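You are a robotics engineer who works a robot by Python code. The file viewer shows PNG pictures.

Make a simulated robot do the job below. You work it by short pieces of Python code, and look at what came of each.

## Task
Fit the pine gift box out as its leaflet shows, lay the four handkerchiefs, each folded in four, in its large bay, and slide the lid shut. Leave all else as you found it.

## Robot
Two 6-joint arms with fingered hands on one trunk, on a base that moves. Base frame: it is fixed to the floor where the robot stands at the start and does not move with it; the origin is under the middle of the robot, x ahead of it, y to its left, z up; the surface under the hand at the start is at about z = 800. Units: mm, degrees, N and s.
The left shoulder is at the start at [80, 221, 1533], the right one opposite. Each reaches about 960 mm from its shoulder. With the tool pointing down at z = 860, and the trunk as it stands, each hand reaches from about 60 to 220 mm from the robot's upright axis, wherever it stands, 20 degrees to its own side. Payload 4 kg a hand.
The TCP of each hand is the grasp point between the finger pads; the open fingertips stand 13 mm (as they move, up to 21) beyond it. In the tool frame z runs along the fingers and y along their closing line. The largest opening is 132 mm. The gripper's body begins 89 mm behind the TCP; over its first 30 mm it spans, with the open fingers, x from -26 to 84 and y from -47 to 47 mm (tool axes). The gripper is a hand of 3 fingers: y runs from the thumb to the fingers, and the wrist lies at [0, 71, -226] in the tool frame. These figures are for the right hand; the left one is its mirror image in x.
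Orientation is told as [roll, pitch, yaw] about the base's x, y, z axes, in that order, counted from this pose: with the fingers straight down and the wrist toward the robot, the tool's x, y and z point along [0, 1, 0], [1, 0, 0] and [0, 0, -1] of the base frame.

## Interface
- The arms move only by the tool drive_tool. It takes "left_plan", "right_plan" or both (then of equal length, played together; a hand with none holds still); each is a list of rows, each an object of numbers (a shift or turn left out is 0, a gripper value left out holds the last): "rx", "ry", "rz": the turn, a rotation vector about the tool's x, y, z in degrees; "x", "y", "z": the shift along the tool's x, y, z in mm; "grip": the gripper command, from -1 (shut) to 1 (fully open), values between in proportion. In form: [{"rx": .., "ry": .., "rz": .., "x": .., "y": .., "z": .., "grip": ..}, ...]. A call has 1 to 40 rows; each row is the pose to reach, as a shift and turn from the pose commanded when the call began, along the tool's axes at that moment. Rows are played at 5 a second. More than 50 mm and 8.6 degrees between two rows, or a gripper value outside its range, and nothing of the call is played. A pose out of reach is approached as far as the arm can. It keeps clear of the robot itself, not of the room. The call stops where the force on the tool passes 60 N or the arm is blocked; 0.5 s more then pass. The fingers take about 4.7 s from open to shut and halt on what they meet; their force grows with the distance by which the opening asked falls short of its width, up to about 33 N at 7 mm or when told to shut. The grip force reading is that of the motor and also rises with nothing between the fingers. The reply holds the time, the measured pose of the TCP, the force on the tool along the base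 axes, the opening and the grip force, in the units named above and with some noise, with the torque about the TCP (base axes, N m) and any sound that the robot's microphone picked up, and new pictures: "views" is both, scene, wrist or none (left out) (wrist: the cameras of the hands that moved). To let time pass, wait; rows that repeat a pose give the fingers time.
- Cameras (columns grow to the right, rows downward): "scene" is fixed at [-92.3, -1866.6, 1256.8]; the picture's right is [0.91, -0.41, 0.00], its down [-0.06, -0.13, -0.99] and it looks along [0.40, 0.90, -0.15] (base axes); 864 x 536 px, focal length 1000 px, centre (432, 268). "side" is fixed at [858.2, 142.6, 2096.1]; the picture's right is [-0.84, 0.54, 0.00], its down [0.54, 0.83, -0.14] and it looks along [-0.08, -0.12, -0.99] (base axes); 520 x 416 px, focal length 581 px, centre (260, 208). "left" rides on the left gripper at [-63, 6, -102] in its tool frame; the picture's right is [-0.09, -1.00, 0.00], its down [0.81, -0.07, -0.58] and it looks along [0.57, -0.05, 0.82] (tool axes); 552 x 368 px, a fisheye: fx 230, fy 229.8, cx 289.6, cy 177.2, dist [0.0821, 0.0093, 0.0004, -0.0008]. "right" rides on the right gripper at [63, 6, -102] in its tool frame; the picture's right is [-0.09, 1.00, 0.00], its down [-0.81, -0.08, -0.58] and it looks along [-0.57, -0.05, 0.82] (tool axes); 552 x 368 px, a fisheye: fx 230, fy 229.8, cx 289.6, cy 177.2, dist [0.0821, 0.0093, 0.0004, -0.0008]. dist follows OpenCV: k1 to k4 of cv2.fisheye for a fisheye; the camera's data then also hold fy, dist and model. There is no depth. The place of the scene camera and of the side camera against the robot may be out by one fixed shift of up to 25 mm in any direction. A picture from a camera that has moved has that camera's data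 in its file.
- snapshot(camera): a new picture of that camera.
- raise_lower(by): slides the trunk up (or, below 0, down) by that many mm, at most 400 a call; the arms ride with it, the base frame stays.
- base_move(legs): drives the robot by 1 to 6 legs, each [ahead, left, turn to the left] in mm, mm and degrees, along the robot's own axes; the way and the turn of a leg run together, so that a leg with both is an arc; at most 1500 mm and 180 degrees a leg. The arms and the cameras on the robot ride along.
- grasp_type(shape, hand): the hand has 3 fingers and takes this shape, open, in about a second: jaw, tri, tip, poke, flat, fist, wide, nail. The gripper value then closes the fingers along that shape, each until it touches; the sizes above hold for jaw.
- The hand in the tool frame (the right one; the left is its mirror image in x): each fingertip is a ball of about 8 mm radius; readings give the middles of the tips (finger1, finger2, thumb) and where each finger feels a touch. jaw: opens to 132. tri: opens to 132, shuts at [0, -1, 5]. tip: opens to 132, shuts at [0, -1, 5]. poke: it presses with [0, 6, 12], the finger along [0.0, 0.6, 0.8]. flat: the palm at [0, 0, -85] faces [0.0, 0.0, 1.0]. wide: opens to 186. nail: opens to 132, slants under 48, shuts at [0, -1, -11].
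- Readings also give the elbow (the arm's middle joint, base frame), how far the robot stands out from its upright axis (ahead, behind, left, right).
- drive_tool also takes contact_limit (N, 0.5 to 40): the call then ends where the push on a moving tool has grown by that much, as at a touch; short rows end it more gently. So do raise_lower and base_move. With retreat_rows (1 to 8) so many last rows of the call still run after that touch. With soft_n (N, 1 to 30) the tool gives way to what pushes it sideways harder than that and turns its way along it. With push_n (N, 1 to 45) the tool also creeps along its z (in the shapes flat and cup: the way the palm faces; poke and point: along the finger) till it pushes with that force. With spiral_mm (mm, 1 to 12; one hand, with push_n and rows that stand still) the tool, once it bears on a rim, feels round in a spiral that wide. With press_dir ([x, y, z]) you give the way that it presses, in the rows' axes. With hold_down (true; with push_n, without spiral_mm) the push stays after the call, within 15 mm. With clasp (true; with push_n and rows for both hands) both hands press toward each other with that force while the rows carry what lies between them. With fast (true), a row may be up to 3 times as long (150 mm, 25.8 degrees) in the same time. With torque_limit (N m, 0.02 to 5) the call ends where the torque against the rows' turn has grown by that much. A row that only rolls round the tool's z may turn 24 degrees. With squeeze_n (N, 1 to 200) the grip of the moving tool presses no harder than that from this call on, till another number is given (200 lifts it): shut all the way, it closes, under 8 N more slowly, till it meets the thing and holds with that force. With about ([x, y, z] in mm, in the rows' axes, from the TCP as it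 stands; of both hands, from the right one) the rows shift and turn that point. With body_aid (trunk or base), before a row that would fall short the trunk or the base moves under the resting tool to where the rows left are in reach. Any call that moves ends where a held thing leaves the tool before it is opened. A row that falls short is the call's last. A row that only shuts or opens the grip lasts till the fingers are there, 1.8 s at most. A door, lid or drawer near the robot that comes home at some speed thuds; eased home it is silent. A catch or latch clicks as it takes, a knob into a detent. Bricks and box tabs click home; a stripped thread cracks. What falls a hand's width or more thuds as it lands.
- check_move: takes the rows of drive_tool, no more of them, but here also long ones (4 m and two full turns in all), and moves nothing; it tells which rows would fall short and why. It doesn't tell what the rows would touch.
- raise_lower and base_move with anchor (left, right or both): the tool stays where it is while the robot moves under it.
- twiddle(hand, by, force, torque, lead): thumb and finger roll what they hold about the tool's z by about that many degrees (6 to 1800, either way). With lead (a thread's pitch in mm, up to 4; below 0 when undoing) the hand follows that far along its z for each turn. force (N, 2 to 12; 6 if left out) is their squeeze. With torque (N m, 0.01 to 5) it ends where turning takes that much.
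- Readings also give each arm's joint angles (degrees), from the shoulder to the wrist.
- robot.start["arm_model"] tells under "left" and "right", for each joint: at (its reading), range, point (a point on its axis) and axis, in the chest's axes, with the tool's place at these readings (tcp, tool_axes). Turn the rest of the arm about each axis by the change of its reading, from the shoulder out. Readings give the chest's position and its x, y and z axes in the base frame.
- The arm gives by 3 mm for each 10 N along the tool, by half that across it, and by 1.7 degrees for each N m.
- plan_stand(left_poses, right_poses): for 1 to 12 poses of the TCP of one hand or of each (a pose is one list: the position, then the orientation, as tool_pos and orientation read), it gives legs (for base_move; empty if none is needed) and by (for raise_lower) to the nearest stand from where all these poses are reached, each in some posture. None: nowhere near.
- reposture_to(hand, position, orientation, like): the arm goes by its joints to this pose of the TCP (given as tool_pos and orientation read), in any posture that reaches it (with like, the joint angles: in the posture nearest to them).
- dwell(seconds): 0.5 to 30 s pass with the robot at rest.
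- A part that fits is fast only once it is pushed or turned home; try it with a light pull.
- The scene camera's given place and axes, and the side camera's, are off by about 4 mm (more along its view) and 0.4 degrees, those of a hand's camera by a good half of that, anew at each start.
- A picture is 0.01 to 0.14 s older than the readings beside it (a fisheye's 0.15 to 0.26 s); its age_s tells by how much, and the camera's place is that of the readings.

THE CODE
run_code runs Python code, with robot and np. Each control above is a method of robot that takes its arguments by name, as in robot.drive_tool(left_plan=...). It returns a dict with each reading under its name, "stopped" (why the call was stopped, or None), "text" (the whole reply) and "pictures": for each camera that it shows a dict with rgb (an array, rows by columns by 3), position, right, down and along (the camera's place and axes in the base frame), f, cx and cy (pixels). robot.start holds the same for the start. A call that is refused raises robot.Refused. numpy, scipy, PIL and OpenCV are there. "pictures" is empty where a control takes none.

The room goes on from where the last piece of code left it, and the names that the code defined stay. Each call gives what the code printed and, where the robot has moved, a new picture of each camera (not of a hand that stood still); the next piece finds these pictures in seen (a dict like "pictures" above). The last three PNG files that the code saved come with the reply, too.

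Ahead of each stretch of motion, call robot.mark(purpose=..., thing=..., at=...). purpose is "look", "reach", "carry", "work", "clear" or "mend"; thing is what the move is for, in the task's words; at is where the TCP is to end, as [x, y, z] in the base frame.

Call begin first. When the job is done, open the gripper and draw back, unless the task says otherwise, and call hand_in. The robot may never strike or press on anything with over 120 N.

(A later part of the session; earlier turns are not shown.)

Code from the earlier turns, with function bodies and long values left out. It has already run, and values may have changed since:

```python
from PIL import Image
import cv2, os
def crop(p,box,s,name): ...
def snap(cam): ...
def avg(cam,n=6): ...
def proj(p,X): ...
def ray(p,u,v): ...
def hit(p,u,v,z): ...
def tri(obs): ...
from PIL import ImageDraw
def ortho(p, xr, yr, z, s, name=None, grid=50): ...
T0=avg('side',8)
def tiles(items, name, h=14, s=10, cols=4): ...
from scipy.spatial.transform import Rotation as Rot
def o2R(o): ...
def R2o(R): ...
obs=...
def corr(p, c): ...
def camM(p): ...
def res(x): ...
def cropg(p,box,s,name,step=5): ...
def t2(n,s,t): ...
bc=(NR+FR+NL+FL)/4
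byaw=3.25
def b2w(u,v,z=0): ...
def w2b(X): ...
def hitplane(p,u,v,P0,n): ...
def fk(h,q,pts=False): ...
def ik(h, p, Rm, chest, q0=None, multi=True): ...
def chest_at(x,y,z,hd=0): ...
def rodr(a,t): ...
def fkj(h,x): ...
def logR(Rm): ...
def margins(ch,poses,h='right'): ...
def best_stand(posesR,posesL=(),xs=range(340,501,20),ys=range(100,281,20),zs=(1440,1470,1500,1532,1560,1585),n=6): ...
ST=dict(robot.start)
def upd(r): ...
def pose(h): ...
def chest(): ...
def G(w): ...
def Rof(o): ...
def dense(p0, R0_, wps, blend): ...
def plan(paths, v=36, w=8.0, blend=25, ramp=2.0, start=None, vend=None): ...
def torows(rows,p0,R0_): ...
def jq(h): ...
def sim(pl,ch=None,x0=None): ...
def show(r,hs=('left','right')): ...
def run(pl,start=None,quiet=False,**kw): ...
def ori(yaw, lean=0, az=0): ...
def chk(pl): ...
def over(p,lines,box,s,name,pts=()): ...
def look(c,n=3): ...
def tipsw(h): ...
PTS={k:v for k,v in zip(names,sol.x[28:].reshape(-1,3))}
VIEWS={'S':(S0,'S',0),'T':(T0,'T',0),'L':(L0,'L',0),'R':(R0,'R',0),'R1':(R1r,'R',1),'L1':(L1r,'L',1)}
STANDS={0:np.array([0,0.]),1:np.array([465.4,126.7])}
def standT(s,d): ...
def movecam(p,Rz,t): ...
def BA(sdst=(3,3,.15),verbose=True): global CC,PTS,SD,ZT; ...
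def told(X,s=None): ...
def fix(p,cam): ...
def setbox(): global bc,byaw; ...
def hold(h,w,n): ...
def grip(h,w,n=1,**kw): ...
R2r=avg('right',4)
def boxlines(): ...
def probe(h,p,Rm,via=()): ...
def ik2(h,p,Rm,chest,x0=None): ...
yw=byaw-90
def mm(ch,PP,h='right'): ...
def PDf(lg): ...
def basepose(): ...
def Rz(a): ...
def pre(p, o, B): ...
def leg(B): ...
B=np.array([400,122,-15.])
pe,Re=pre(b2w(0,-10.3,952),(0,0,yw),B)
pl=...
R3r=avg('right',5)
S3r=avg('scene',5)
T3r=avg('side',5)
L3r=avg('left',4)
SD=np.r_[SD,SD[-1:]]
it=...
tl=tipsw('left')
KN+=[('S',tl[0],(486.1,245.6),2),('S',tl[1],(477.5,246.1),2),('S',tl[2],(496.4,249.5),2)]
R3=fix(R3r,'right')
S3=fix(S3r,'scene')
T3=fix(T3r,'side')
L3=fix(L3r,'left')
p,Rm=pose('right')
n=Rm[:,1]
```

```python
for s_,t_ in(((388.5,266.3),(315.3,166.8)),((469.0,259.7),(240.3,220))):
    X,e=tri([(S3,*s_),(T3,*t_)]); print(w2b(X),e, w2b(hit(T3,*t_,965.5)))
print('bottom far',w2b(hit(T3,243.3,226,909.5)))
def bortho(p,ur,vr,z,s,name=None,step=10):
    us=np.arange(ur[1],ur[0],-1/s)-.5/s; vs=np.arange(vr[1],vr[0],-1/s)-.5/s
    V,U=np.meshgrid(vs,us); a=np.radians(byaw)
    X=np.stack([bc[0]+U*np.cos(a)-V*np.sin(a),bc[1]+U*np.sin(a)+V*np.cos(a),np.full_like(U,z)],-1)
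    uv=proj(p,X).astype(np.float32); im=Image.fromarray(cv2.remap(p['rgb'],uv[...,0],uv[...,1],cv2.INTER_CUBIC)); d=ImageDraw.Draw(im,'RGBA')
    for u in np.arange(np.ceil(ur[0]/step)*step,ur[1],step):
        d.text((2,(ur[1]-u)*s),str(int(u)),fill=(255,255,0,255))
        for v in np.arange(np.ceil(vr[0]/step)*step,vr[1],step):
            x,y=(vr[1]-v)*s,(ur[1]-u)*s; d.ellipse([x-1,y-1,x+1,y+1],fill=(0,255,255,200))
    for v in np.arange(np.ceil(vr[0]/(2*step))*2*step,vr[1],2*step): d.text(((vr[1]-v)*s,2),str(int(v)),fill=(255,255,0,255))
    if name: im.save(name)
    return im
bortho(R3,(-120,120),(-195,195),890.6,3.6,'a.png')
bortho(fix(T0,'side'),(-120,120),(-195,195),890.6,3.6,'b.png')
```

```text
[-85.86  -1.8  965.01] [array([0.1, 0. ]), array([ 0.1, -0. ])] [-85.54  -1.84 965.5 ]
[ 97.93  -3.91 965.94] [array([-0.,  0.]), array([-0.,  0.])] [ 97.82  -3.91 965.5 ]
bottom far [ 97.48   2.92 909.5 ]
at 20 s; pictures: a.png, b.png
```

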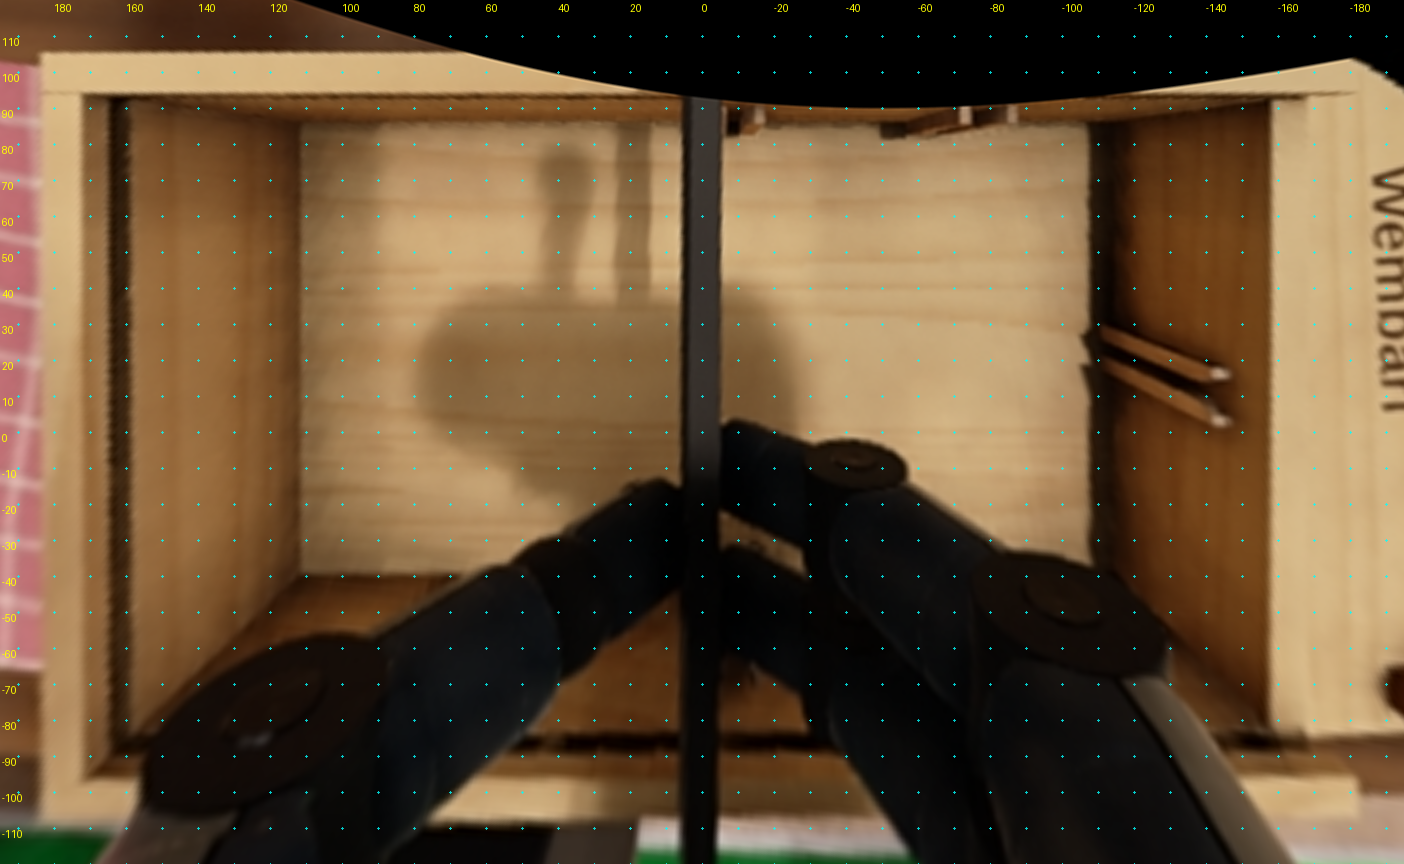

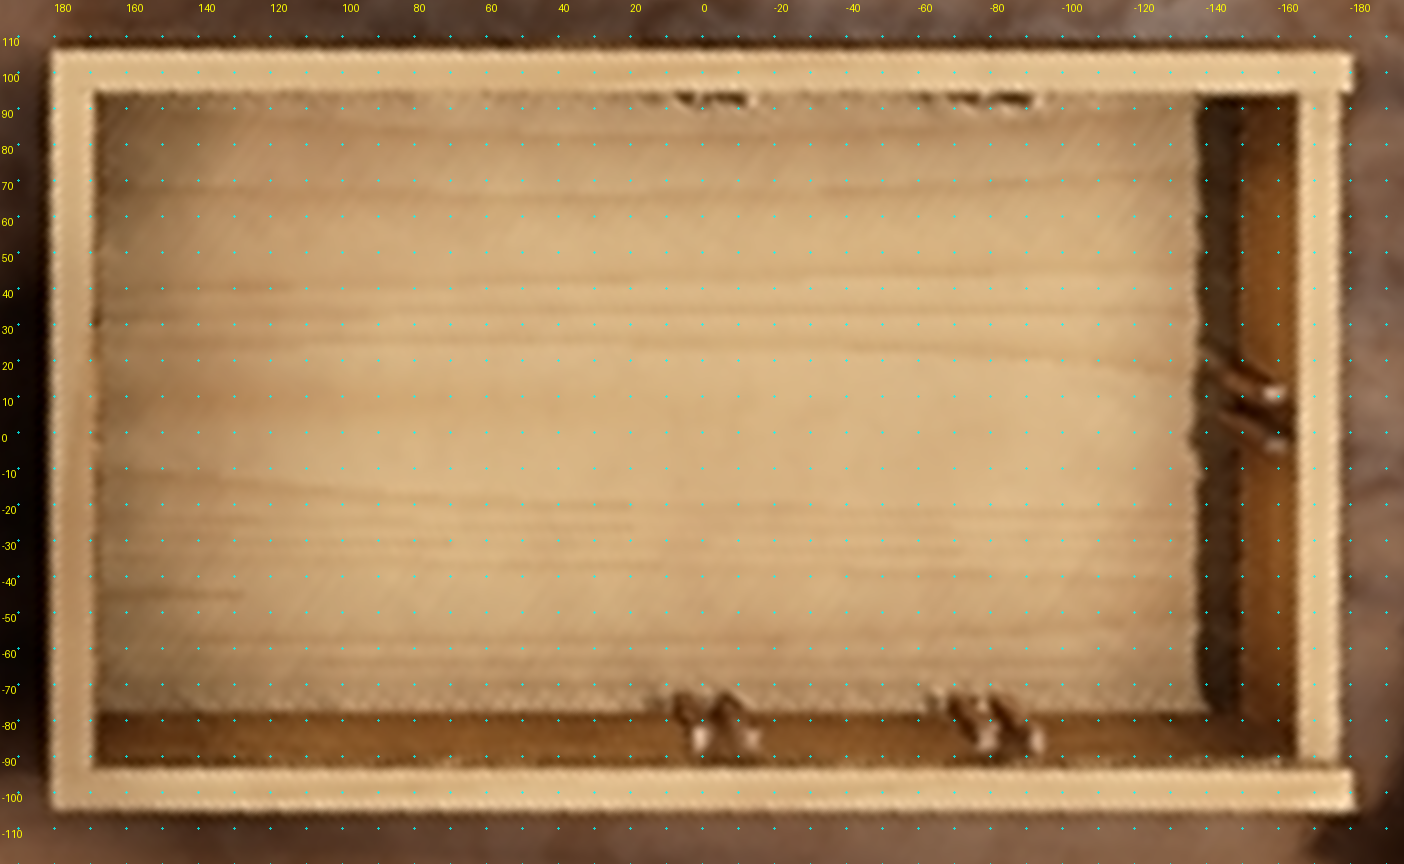

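```python
def gam(p,g=0.45):
    q=dict(p); q['rgb']=(255*(p['rgb']/255.)**g).astype(np.uint8); return q
cropg(gam(R3),(255,0,325,140),8,'a.png')
cropg(gam(fix(R2r,'right')),(255,0,325,140),8,'b.png')
g=R3['rgb'].astype(float).mean(2)
for v in(20,40,60,80,100): print(v,g[v,268:302].round(0).astype(int))
print(ST['right_fingertips'])
```

```text
20 [135 135 138 132  64  18  19  24  38  53  56  55  55  55  55  54  54  54  54  52  44  74 122 140 140 138 136 138 139 140 140 141 142 144]
40 [159 159 160 162 166 162 113  44  16  24  39  54  55  55  54  54  53  54  54  54  54  51  45  93 162 167 163 162 163 162 161 162 161 161]
60 [170 170 172 173 174 175 178 176 132  67  22  20  36  51  52  51  52  52  52  52  52  52  51  47  62 118 173 177 173 173 173 173 174 173]
80 [144 146 147 147 147 146 145 145 146 146 127  74  25  18  31  47  51  50  50  50  51  51  51  51  51  46  52  96 116 119 118 119 120 121]
100 [100  99  99  98  99  99  98  97  96  96  97  98  92  62  25  16  30  48  51  50  50  49  49  49  48  49  48  46  56  76  90  91  90  90]
[[12.0, 8.3, 4.7], [-11.9, 7.5, 5.2], [-0.3, -7.8, 2.6]]
at 20 s; pictures: a.png, b.png
```

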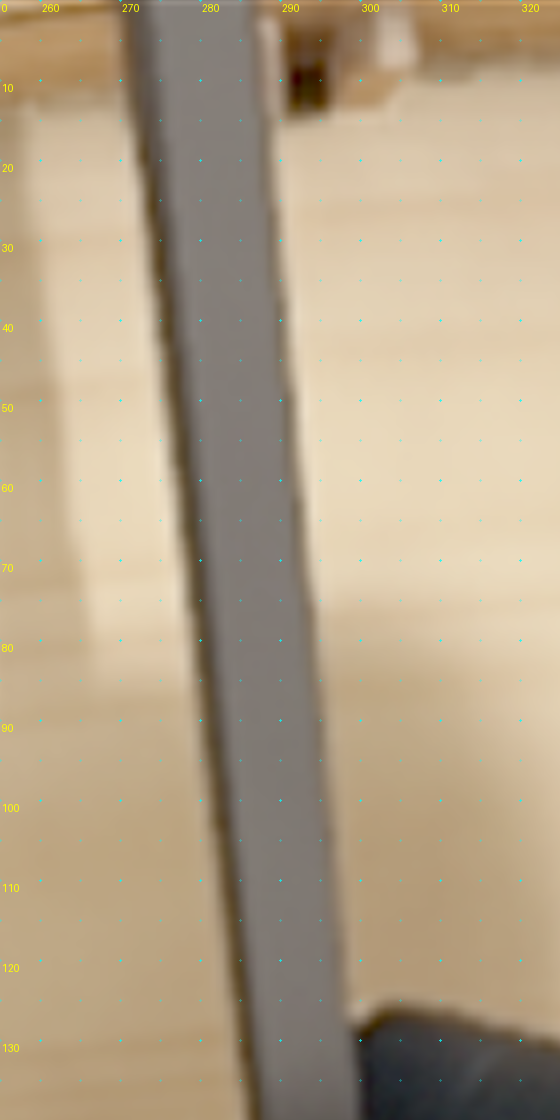

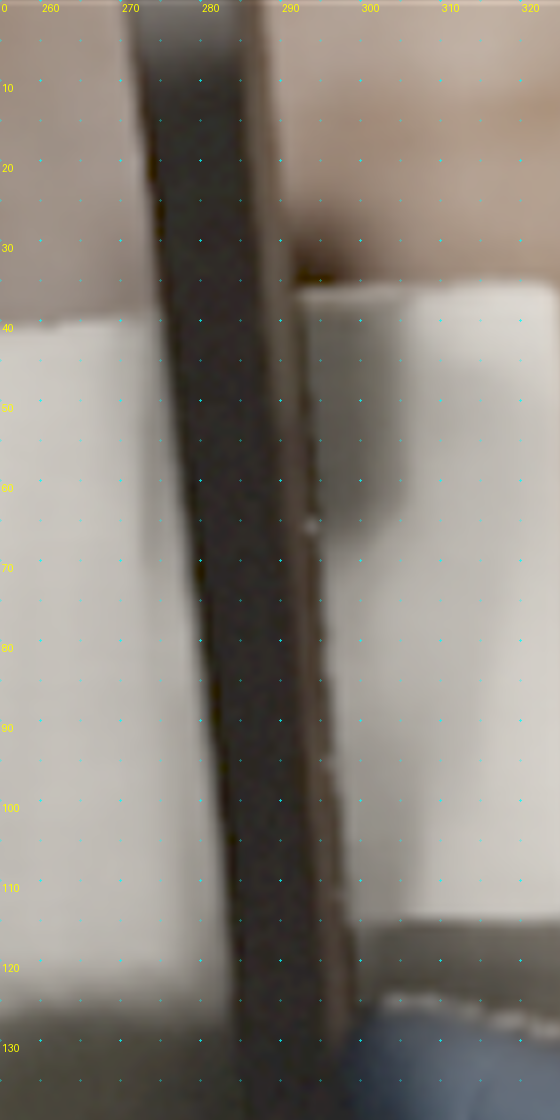

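```python
def intool(P_,h,u,v,z):
    p,Rm=pose(h); X=hitplane(P_,u,v,p+Rm[:,2]*z,Rm[:,2]); return Rm.T@(X-p)
for v,bl,tl_,tr_ in((20,272,275.9,289.2),(40,274.3,278,291.1),(60,276.6,280.2,292.8),(80,279,282.4,294.8),(100,281,284.3,296.5)):
    print(intool(R3,'right',tl_,v,-11.5),intool(R3,'right',tr_,v,-11.5),intool(R3,'right',bl,v,44.5))
print(intool(R3,'right',302,277,-11.5),intool(R3,'right',307.7,277,-11.5),intool(R3,'right',295.3,230,44.5),intool(R3,'right',293.3,205,44.5))
```

```text
[ 67.5   -1.15 -11.5 ] [ 67.03   3.48 -11.5 ] [70.4  -6.16 44.5 ]
[ 60.36  -1.17 -11.5 ] [ 59.9    3.51 -11.5 ] [58.79 -6.14 44.5 ]
[ 53.01  -1.15 -11.5 ] [ 52.57   3.48 -11.5 ] [46.84 -6.11 44.5 ]
[ 45.36  -1.13 -11.5 ] [ 44.93   3.58 -11.5 ] [34.41 -6.01 44.5 ]
[ 37.32  -1.21 -11.5 ] [ 36.89   3.59 -11.5 ] [21.35 -6.17 44.5 ]
[-91.69  -1.71 -11.5 ] [-92.19   2.52 -11.5 ] [-101.15   -6.48   44.5 ] [-69.05  -5.76  44.5 ]
at 20 s; pictures: none, as the robot has not moved
```

```python
def Rx(a): return Rot.from_euler('x',a,degrees=True).as_matrix()
def Ry(a): return Rot.from_euler('y',a,degrees=True).as_matrix()
yw=byaw-90+0.15
Rh=o2R((0,0,yw))@Rx(-4.9); off=np.array([-2.3,-3.7,44.5])
def tcp_for(u,v,z): return b2w(u,v,z)-Rh@off
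pl=plan({'right':[(tcp_for(0.3,-10.4,899),Rh)]},v=10,w=3); sim(pl); run(pl)
pl=plan({'right':[(tcp_for(0.3,-10.4,850),Rh)]},v=5,ramp=1); r=run(pl,contact_limit=4)
p,Rm=pose('right'); print(w2b(p+Rm@off))
```

```text
right 4 rows; margins [18, 18, 17, 17] end [-24. -14. 113.  35. -94.  99.] max dj 2
t 21.4 stopped: None
  right [700.8, -11.2, 943.3] [-0.2, -5.0, -86.5] F [0.3, 0.4, 0.3] T [-0.08, 0.05, 0.01] w 0.3 gf 22.6
   | right_touch: [[12.1, 2.3, 4.7], [-12.2, 2.2, 4.8], [-0.2, -3.4, 4.1]]
   | right joints allow a turn about the tool's z of: [60.0, -30.0]
t 24.5 stopped: None
  right [700.4, -12.5, 894.9] [-0.1, -5.0, -86.5] F [-1.3, 0.2, 0.4] T [0.02, -0.21, 0.0] w 0.3 gf 21.6
   | right_touch: [[11.7, 2.3, 4.6], [-10.9, 2.1, 4.7], [-0.3, -3.1, 3.8]]
   | right joints allow a turn about the tool's z of: [60.0, -40.0]
[  0.5  -10.99 850.25]
at 25 s; pictures: scene, right, side
```

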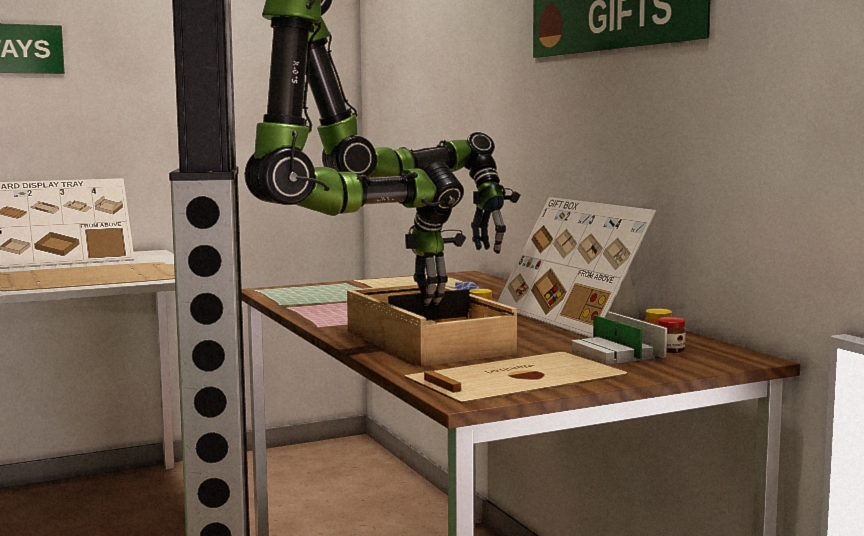

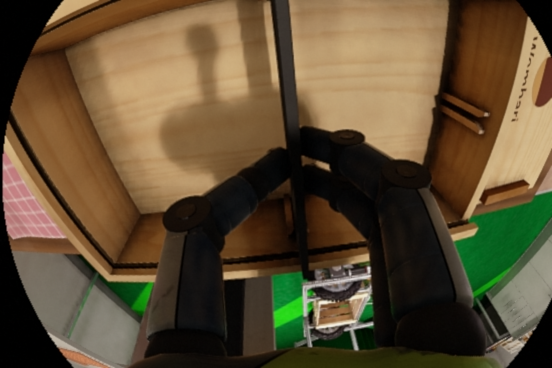

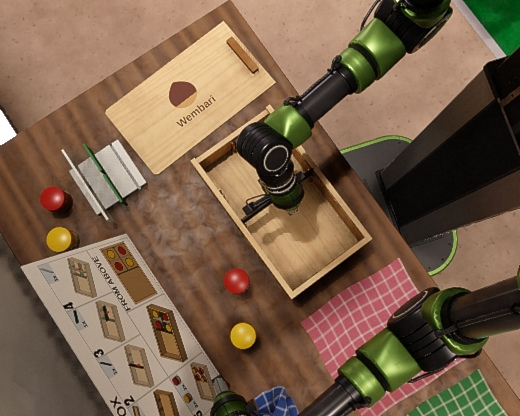

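```python
Rr=look('right'); Ss=look('scene'); Tt=look('side')
cropg(gam(Rr,.6),(260,160,350,290),7,'a.png'); cropg(Ss,(440,280,500,330),14,'b.png'); cropg(Tt,(225,150,335,245),9,'c.png')
```

```text
at 25 s; pictures: a.png, b.png, c.png
```

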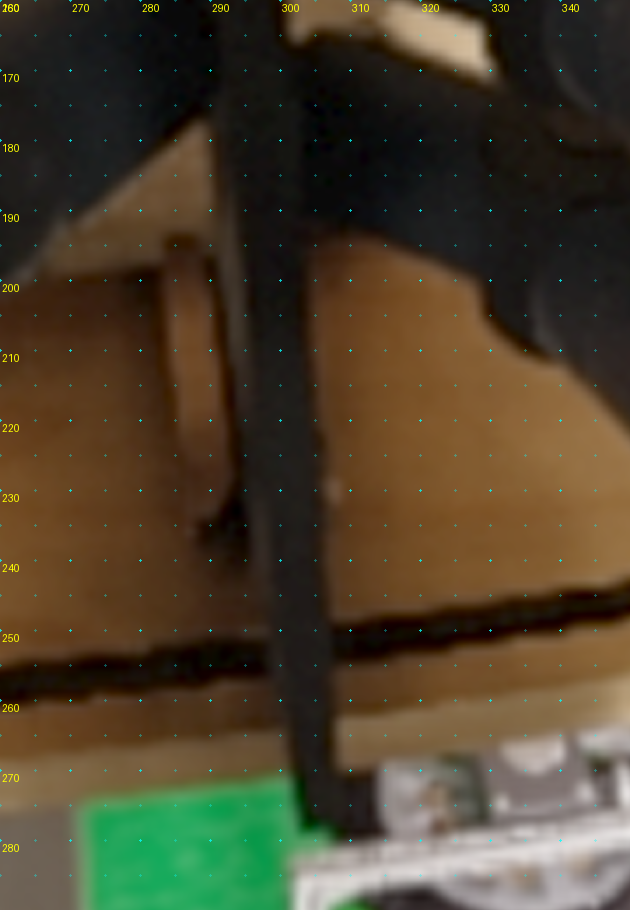

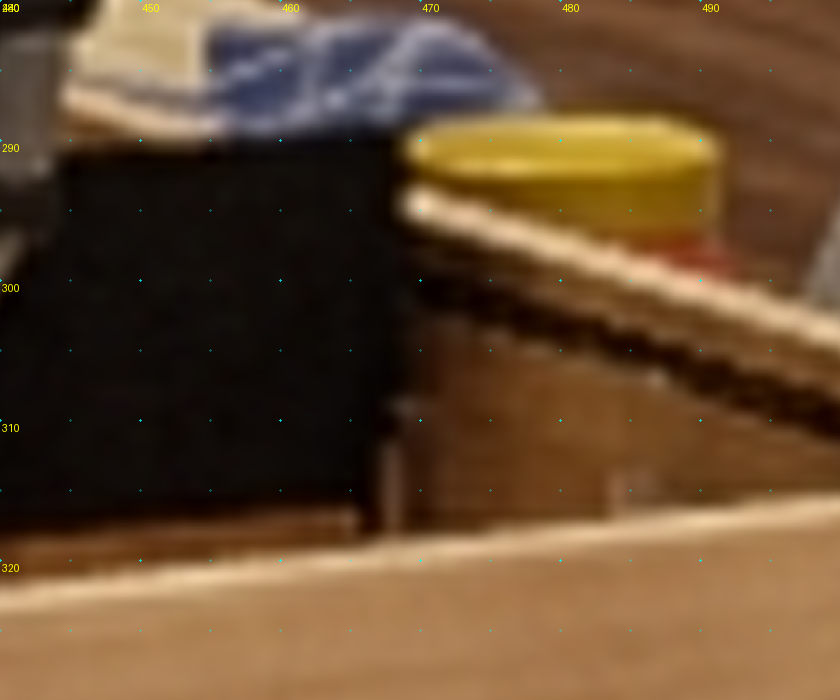

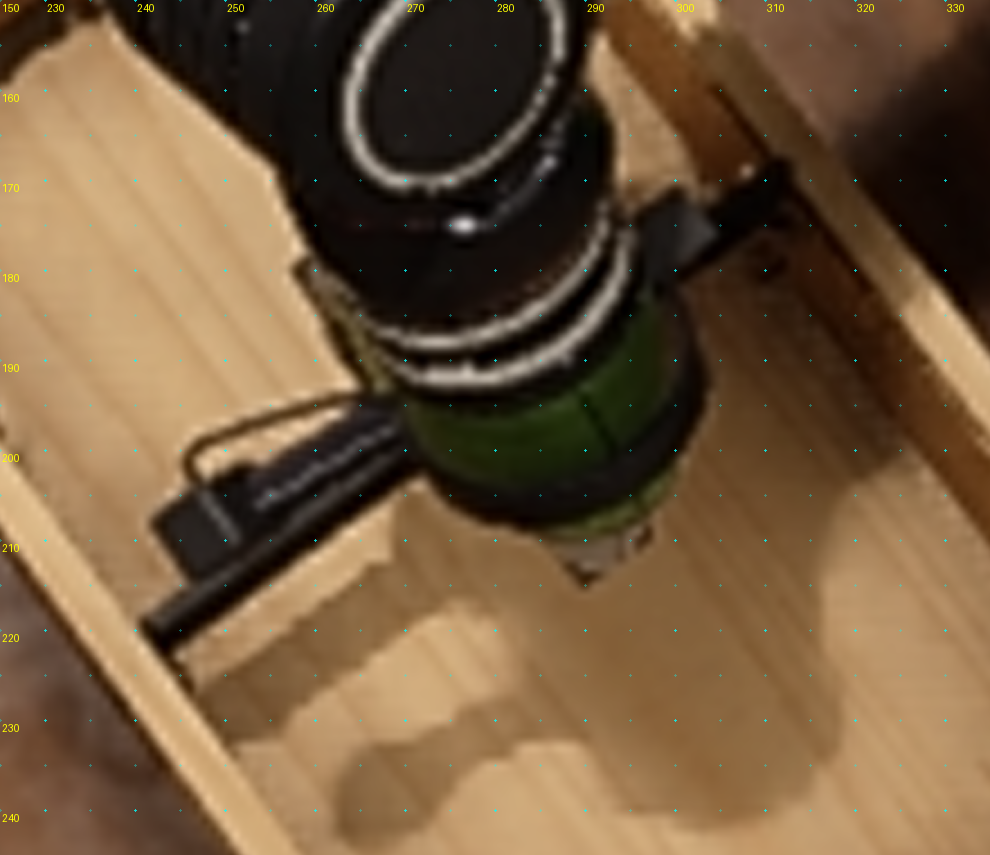

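```python
robot.mark(purpose='work',thing='black divider',at=list(tcp_for(0.3,-10.4,808)))
pl=plan({'right':[(tcp_for(0.3,-10.2,818),Rh),(tcp_for(0.3,-10.2,802),Rh)]},v=[5,2.5],ramp=1); r=run(pl,contact_limit=9)
p,Rm=pose('right'); print(w2b(p+Rm@off))
```

```text
t 28.0 stopped: stopped in row 15 (right hand): the force on the tool changed by as much as was asked; the commanded pose now lies on the row's line, as far along as the tool got
  right [699.9, -12.3, 853.9] [0.0, -4.5, -86.6] F [-0.4, -0.1, 3.0] T [0.04, 0.06, 0.01] w 0.6 gf 22.0
   | right_touch: [[11.6, 1.8, 2.9], [-11.8, 2.4, 3.8], [0.2, -3.3, 4.4]]
   | right joints allow a turn about the tool's z of: [60.0, -60.0]
   | stopped in row 15 (right hand): the force on the tool changed by as much as was asked; the commanded pose now lies on the row's line, as far along as the tool got
[  0.09 -10.37 809.25]
at 28 s; pictures: scene, right, side
```

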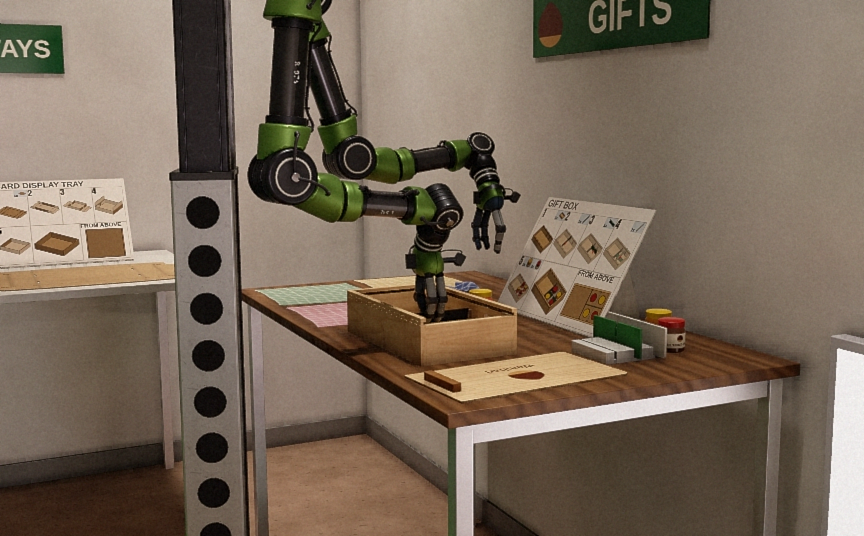

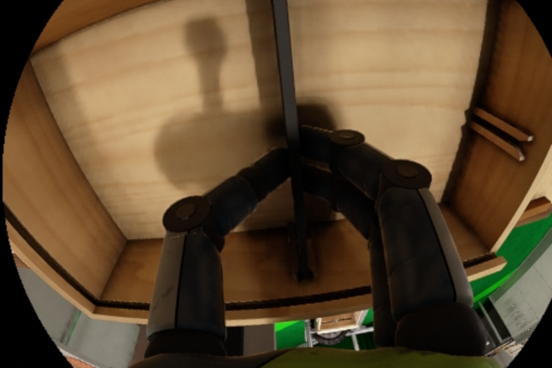

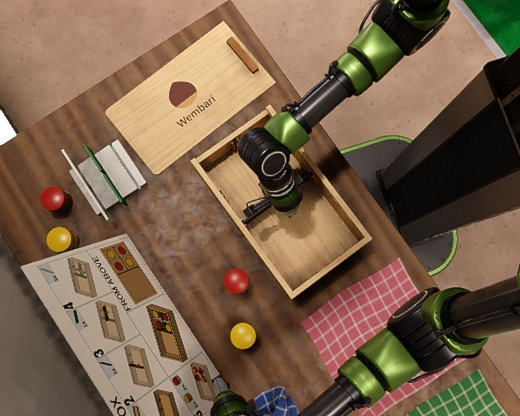

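```python
R4r=avg('right',4); R4=fix(R4r,'right')
tiles([('FLfloor',R4,31,57),('NLfloor',R4,127,240),('FLfloor',R3,130,46),('NLfloor',R3,179,182),('grib',R4,530,138),('grib',R4,521,158)],'a.png',cols=3)
print(w2b(tri([(R4,31,57),(R3,130,46)])[0]),w2b(tri([(R4,127,240),(R3,179,182)])[0]))
nx=b2w(1,0)-b2w(0,0); ny=b2w(0,1)-b2w(0,0)
print(w2b(hitplane(R4,31,57,b2w(0,169),ny)),w2b(hitplane(R4,127,240,b2w(0,169),ny)),w2b(hitplane(R4,127,240,b2w(-93.5,0),nx)))
cropg(gam(R4,.6),(260,200,350,300),8,'b.png'); cropg(look('scene'),(440,280,500,330),14,'c.png')
```

```text
[ 93.15 170.25 806.63] [-90.84 167.18 811.69]
[ 94.76 169.   807.18] [-91.46 169.   810.55] [-93.5  171.27 808.67]
at 28 s; pictures: a.png, b.png, c.png
```

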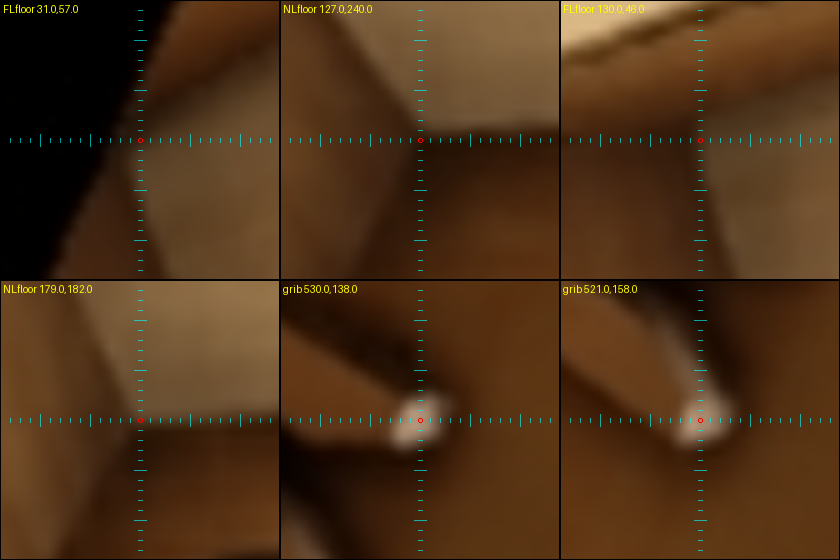

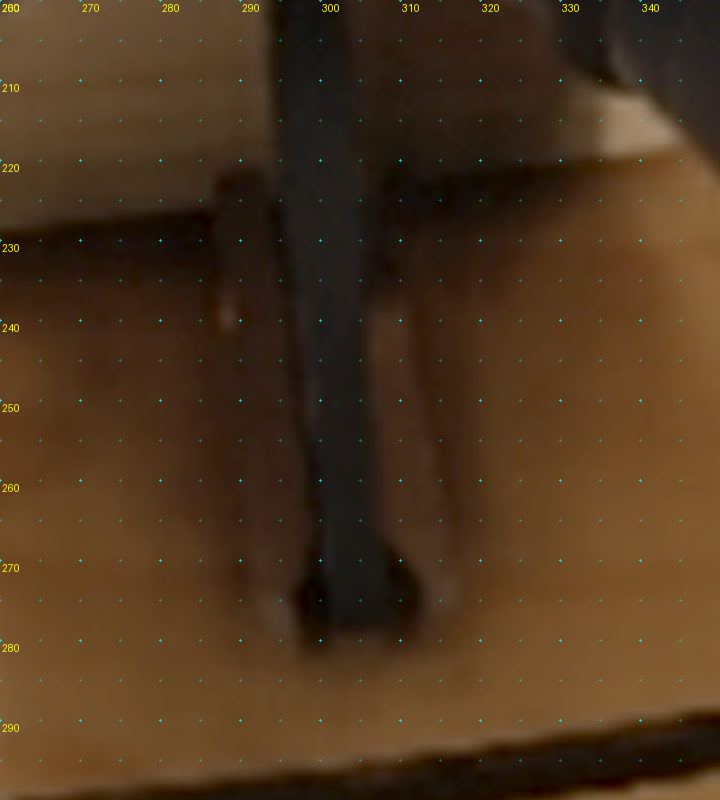

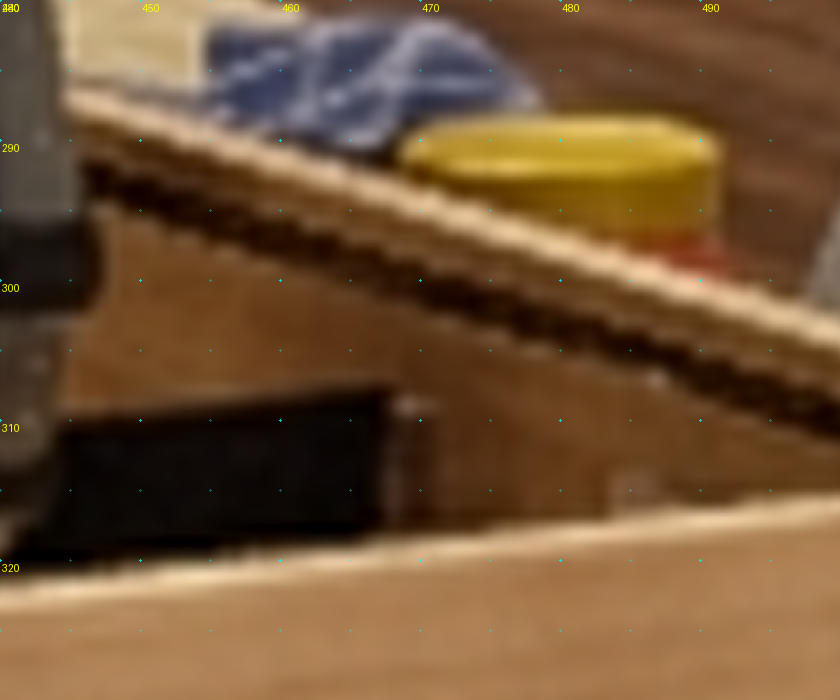

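```python
a,b=told(PTS['gL']),told(PTS['gR']); print(a,b); gm=(a+b)/2; gd=(a-b)/np.linalg.norm(a-b); gy=np.degrees(np.arctan2(-gd[0],gd[1])); print(gm,gy)
gy=0.9
Rg=ori(gy-180,10,90+gy)@Rx(-4.5); gp=gm+np.array([27*np.sin(np.radians(gy)),-27,0]); gp[2]=854.5
p,Rm=pose('right')
robot.mark(purpose='clear',thing='black divider',at=[p[0],p[1],915])
grip('right',18,1)
robot.mark(purpose='reach',thing='green divider',at=list(gp))
pl=plan({'right':[((p[0],p[1],918),Rm,18),((850,-160,935),ori(-135,4,90),18),(gp+[0,0,55],Rg,18),(gp,Rg,18)]},v=[28,44,44,18],blend=[25,50,22])
if chk(pl):
    run(pl)
    R5r=avg('right',4); R5=fix(R5r,'right')
    over(R5,[[a,b],[told(PTS['wL']),told(PTS['wR'])]],(150,0,400,330),3.5,'a.png')
```

```text
[ 985.58 -184.98  865.33] [ 987.46 -340.53  866.79]
[ 986.52 -262.75  866.06] 0.6931198499682149
t 29.1 stopped: None
  right [699.5, -12.5, 853.4] [0.0, -4.6, -86.6] F [0.1, -0.6, 0.3] T [0.07, 0.02, 0.01] w 18.2 gf 0.1
   | left_mean force: [0.0, 0.29, -0.24]
   | right_mean force: [-0.08, -0.43, 1.31]
   | right joints allow a turn about the tool's z of: [60.0, -60.0]
right 19 rows; margins [18, 18, 17, 19, 21, 23, 26, 29, 32, 34, 38, 40, 35, 29, 24, 26, 28, 18, 8] end [  9.  45.  12.  41. -34. 129.] max dj 12
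every row is in reach
t 34.2 stopped: None
  right [987.5, -289.5, 855.9] [-10.0, -4.1, -178.5] F [1.2, -1.0, -0.5] T [0.18, 0.17, 0.08] w 18.6 gf 0.0
   | right joints allow a turn about the tool's z of: [20.0, -10.0]
at 34 s; pictures: scene, right, side, a.png
```

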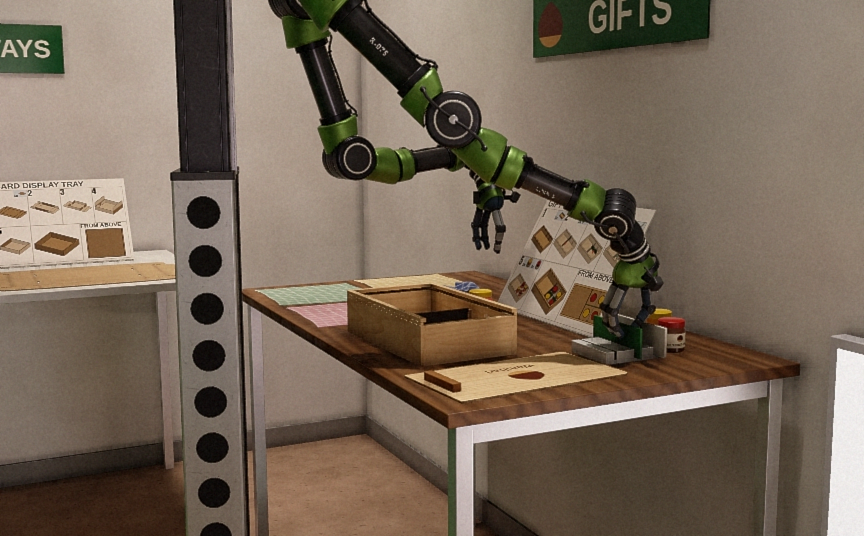

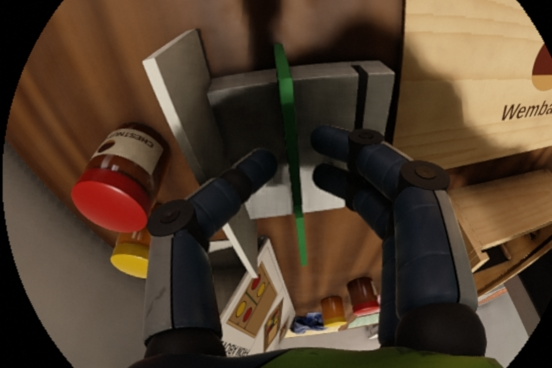

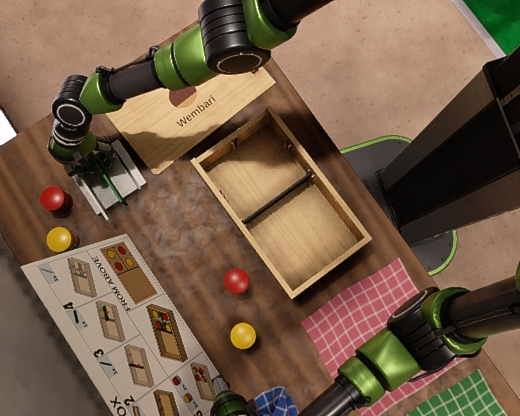

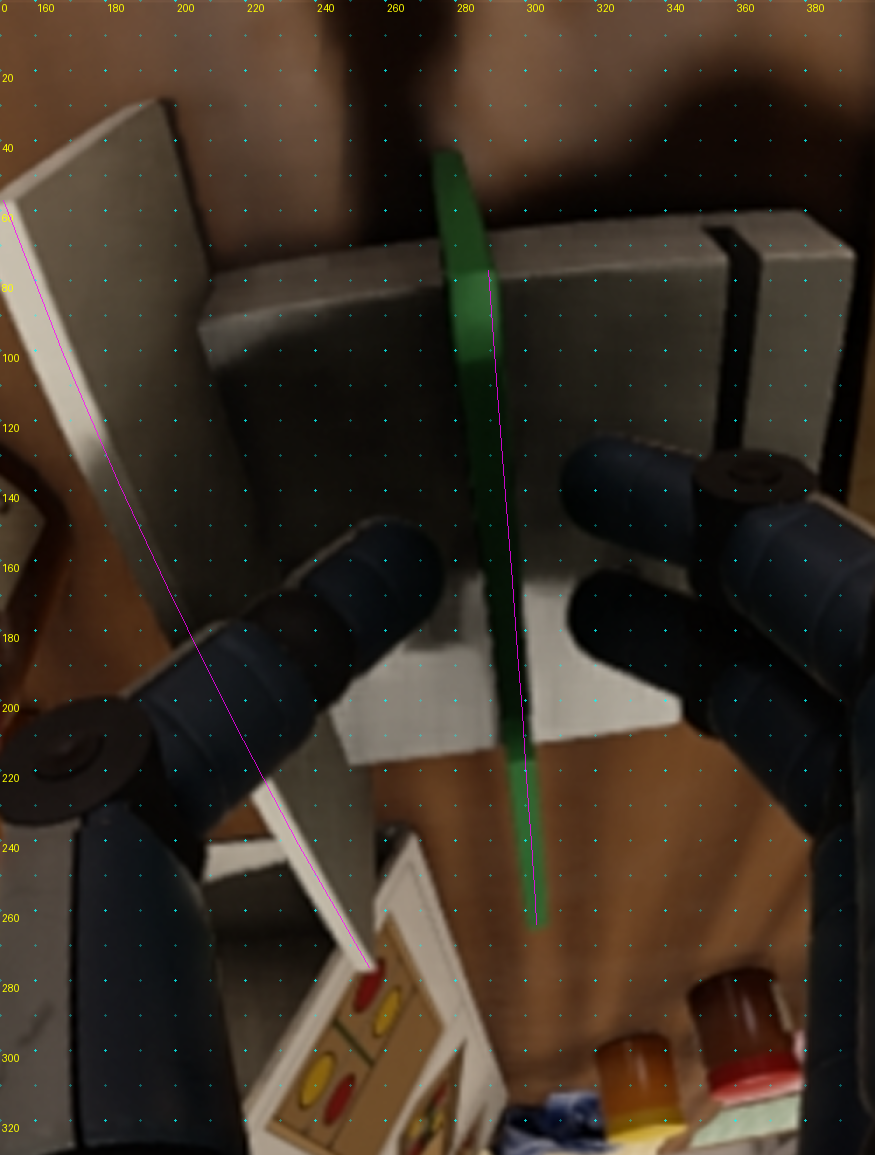

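```python
print('R top',hit(R5,285.7,77,866),'L top',hit(R5,303.5,266,866),'R bot',hit(R5,277.6,42.8,810))
print('white R',hit(R5,150.5,58,866),'white L',hit(R5,254.5,277.5,866))
grip('right',0,1,squeeze_n=22)
p,Rm=pose('right'); Rg0=Rm.copy(); pg0=p.copy()
eR=hit(R5,285.7,77,866); eL=hit(R5,303.5,266,866); gc=(eR+eL)/2; gy=np.degrees(np.arctan2(-(eL-eR)[0],(eL-eR)[1])); print(gc,gy,np.linalg.norm(eL-eR))
offg=Rm.T@(gc-[0,0,56]-p); Rh=Rz(byaw-gy)@Rm; off=offg
tg=tcp_for(0.3,-91,902)
robot.mark(purpose='carry',thing='green divider',at=list(tcp_for(0.3,-91,810)))
pl=plan({'right':[((p[0],p[1],895),Rm),((p[0]-15,p[1]+8,955),Rm),(tg+[25,-15,10],Rh),(tg,Rh)]},v=[20,30,42,15],blend=[15,25,15])
if chk(pl):
    run(pl)
    R6r=avg('right',4); R6=fix(R6r,'right'); T6=look('side',4); S6=look('scene',4)
    over(gam(R6,.7),boxlines(),(200,0,400,290),4,'a.png')
    over(T6,boxlines(),(200,110,320,230),8,'b.png')
    cropg(S6,(410,250,500,330),12,'c.png')
```

```text
R top [ 988.72 -340.47  866.  ] L top [ 985.6 -182.5  866. ] R bot [ 989.03 -340.33  810.  ]
white R [1033.66 -354.96  866.  ] white L [1030.78 -166.66  866.  ]
t 35.6 stopped: None
  right [987.7, -289.5, 856.0] [-10.0, -4.1, -178.4] F [1.0, -0.7, -0.9] T [0.14, 0.16, 0.07] w 3.2 gf 21.9
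   | left_mean force: [0.05, 0.45, -0.28]
   | right_mean force: [1.04, -0.87, -0.58]
   | right_touch: [[10.2, 1.4, 4.2], [-12.0, 2.1, 4.1], [0.3, -2.6, 3.2]]
   | right joints allow a turn about the tool's z of: [20.0, -10.0]
[ 987.16 -261.48  866.  ] 1.1307655008032544 158.00477733297376
right 15 rows; margins [23, 29, 25, 21, 17, 15, 13, 12, 11, 10, 9, 8, 7, 7, 7] end [ -1. -22. 119.  20. -65. 163.] max dj 12
every row is in reach
t 39.8 stopped: None
  right [703.4, -120.9, 948.5] [-10.1, -4.1, -176.0] F [2.0, -0.6, -0.7] T [0.1, 0.31, 0.09] w 3.2 gf 22.5
   | right_touch: [[11.3, 2.0, 4.2], [-12.0, 2.0, 4.1], [-0.5, -2.4, 2.7]]
   | right joints allow a turn about the tool's z of: [0.0, -80.0]
at 40 s; pictures: scene, right, side, a.png, b.png, c.png
```

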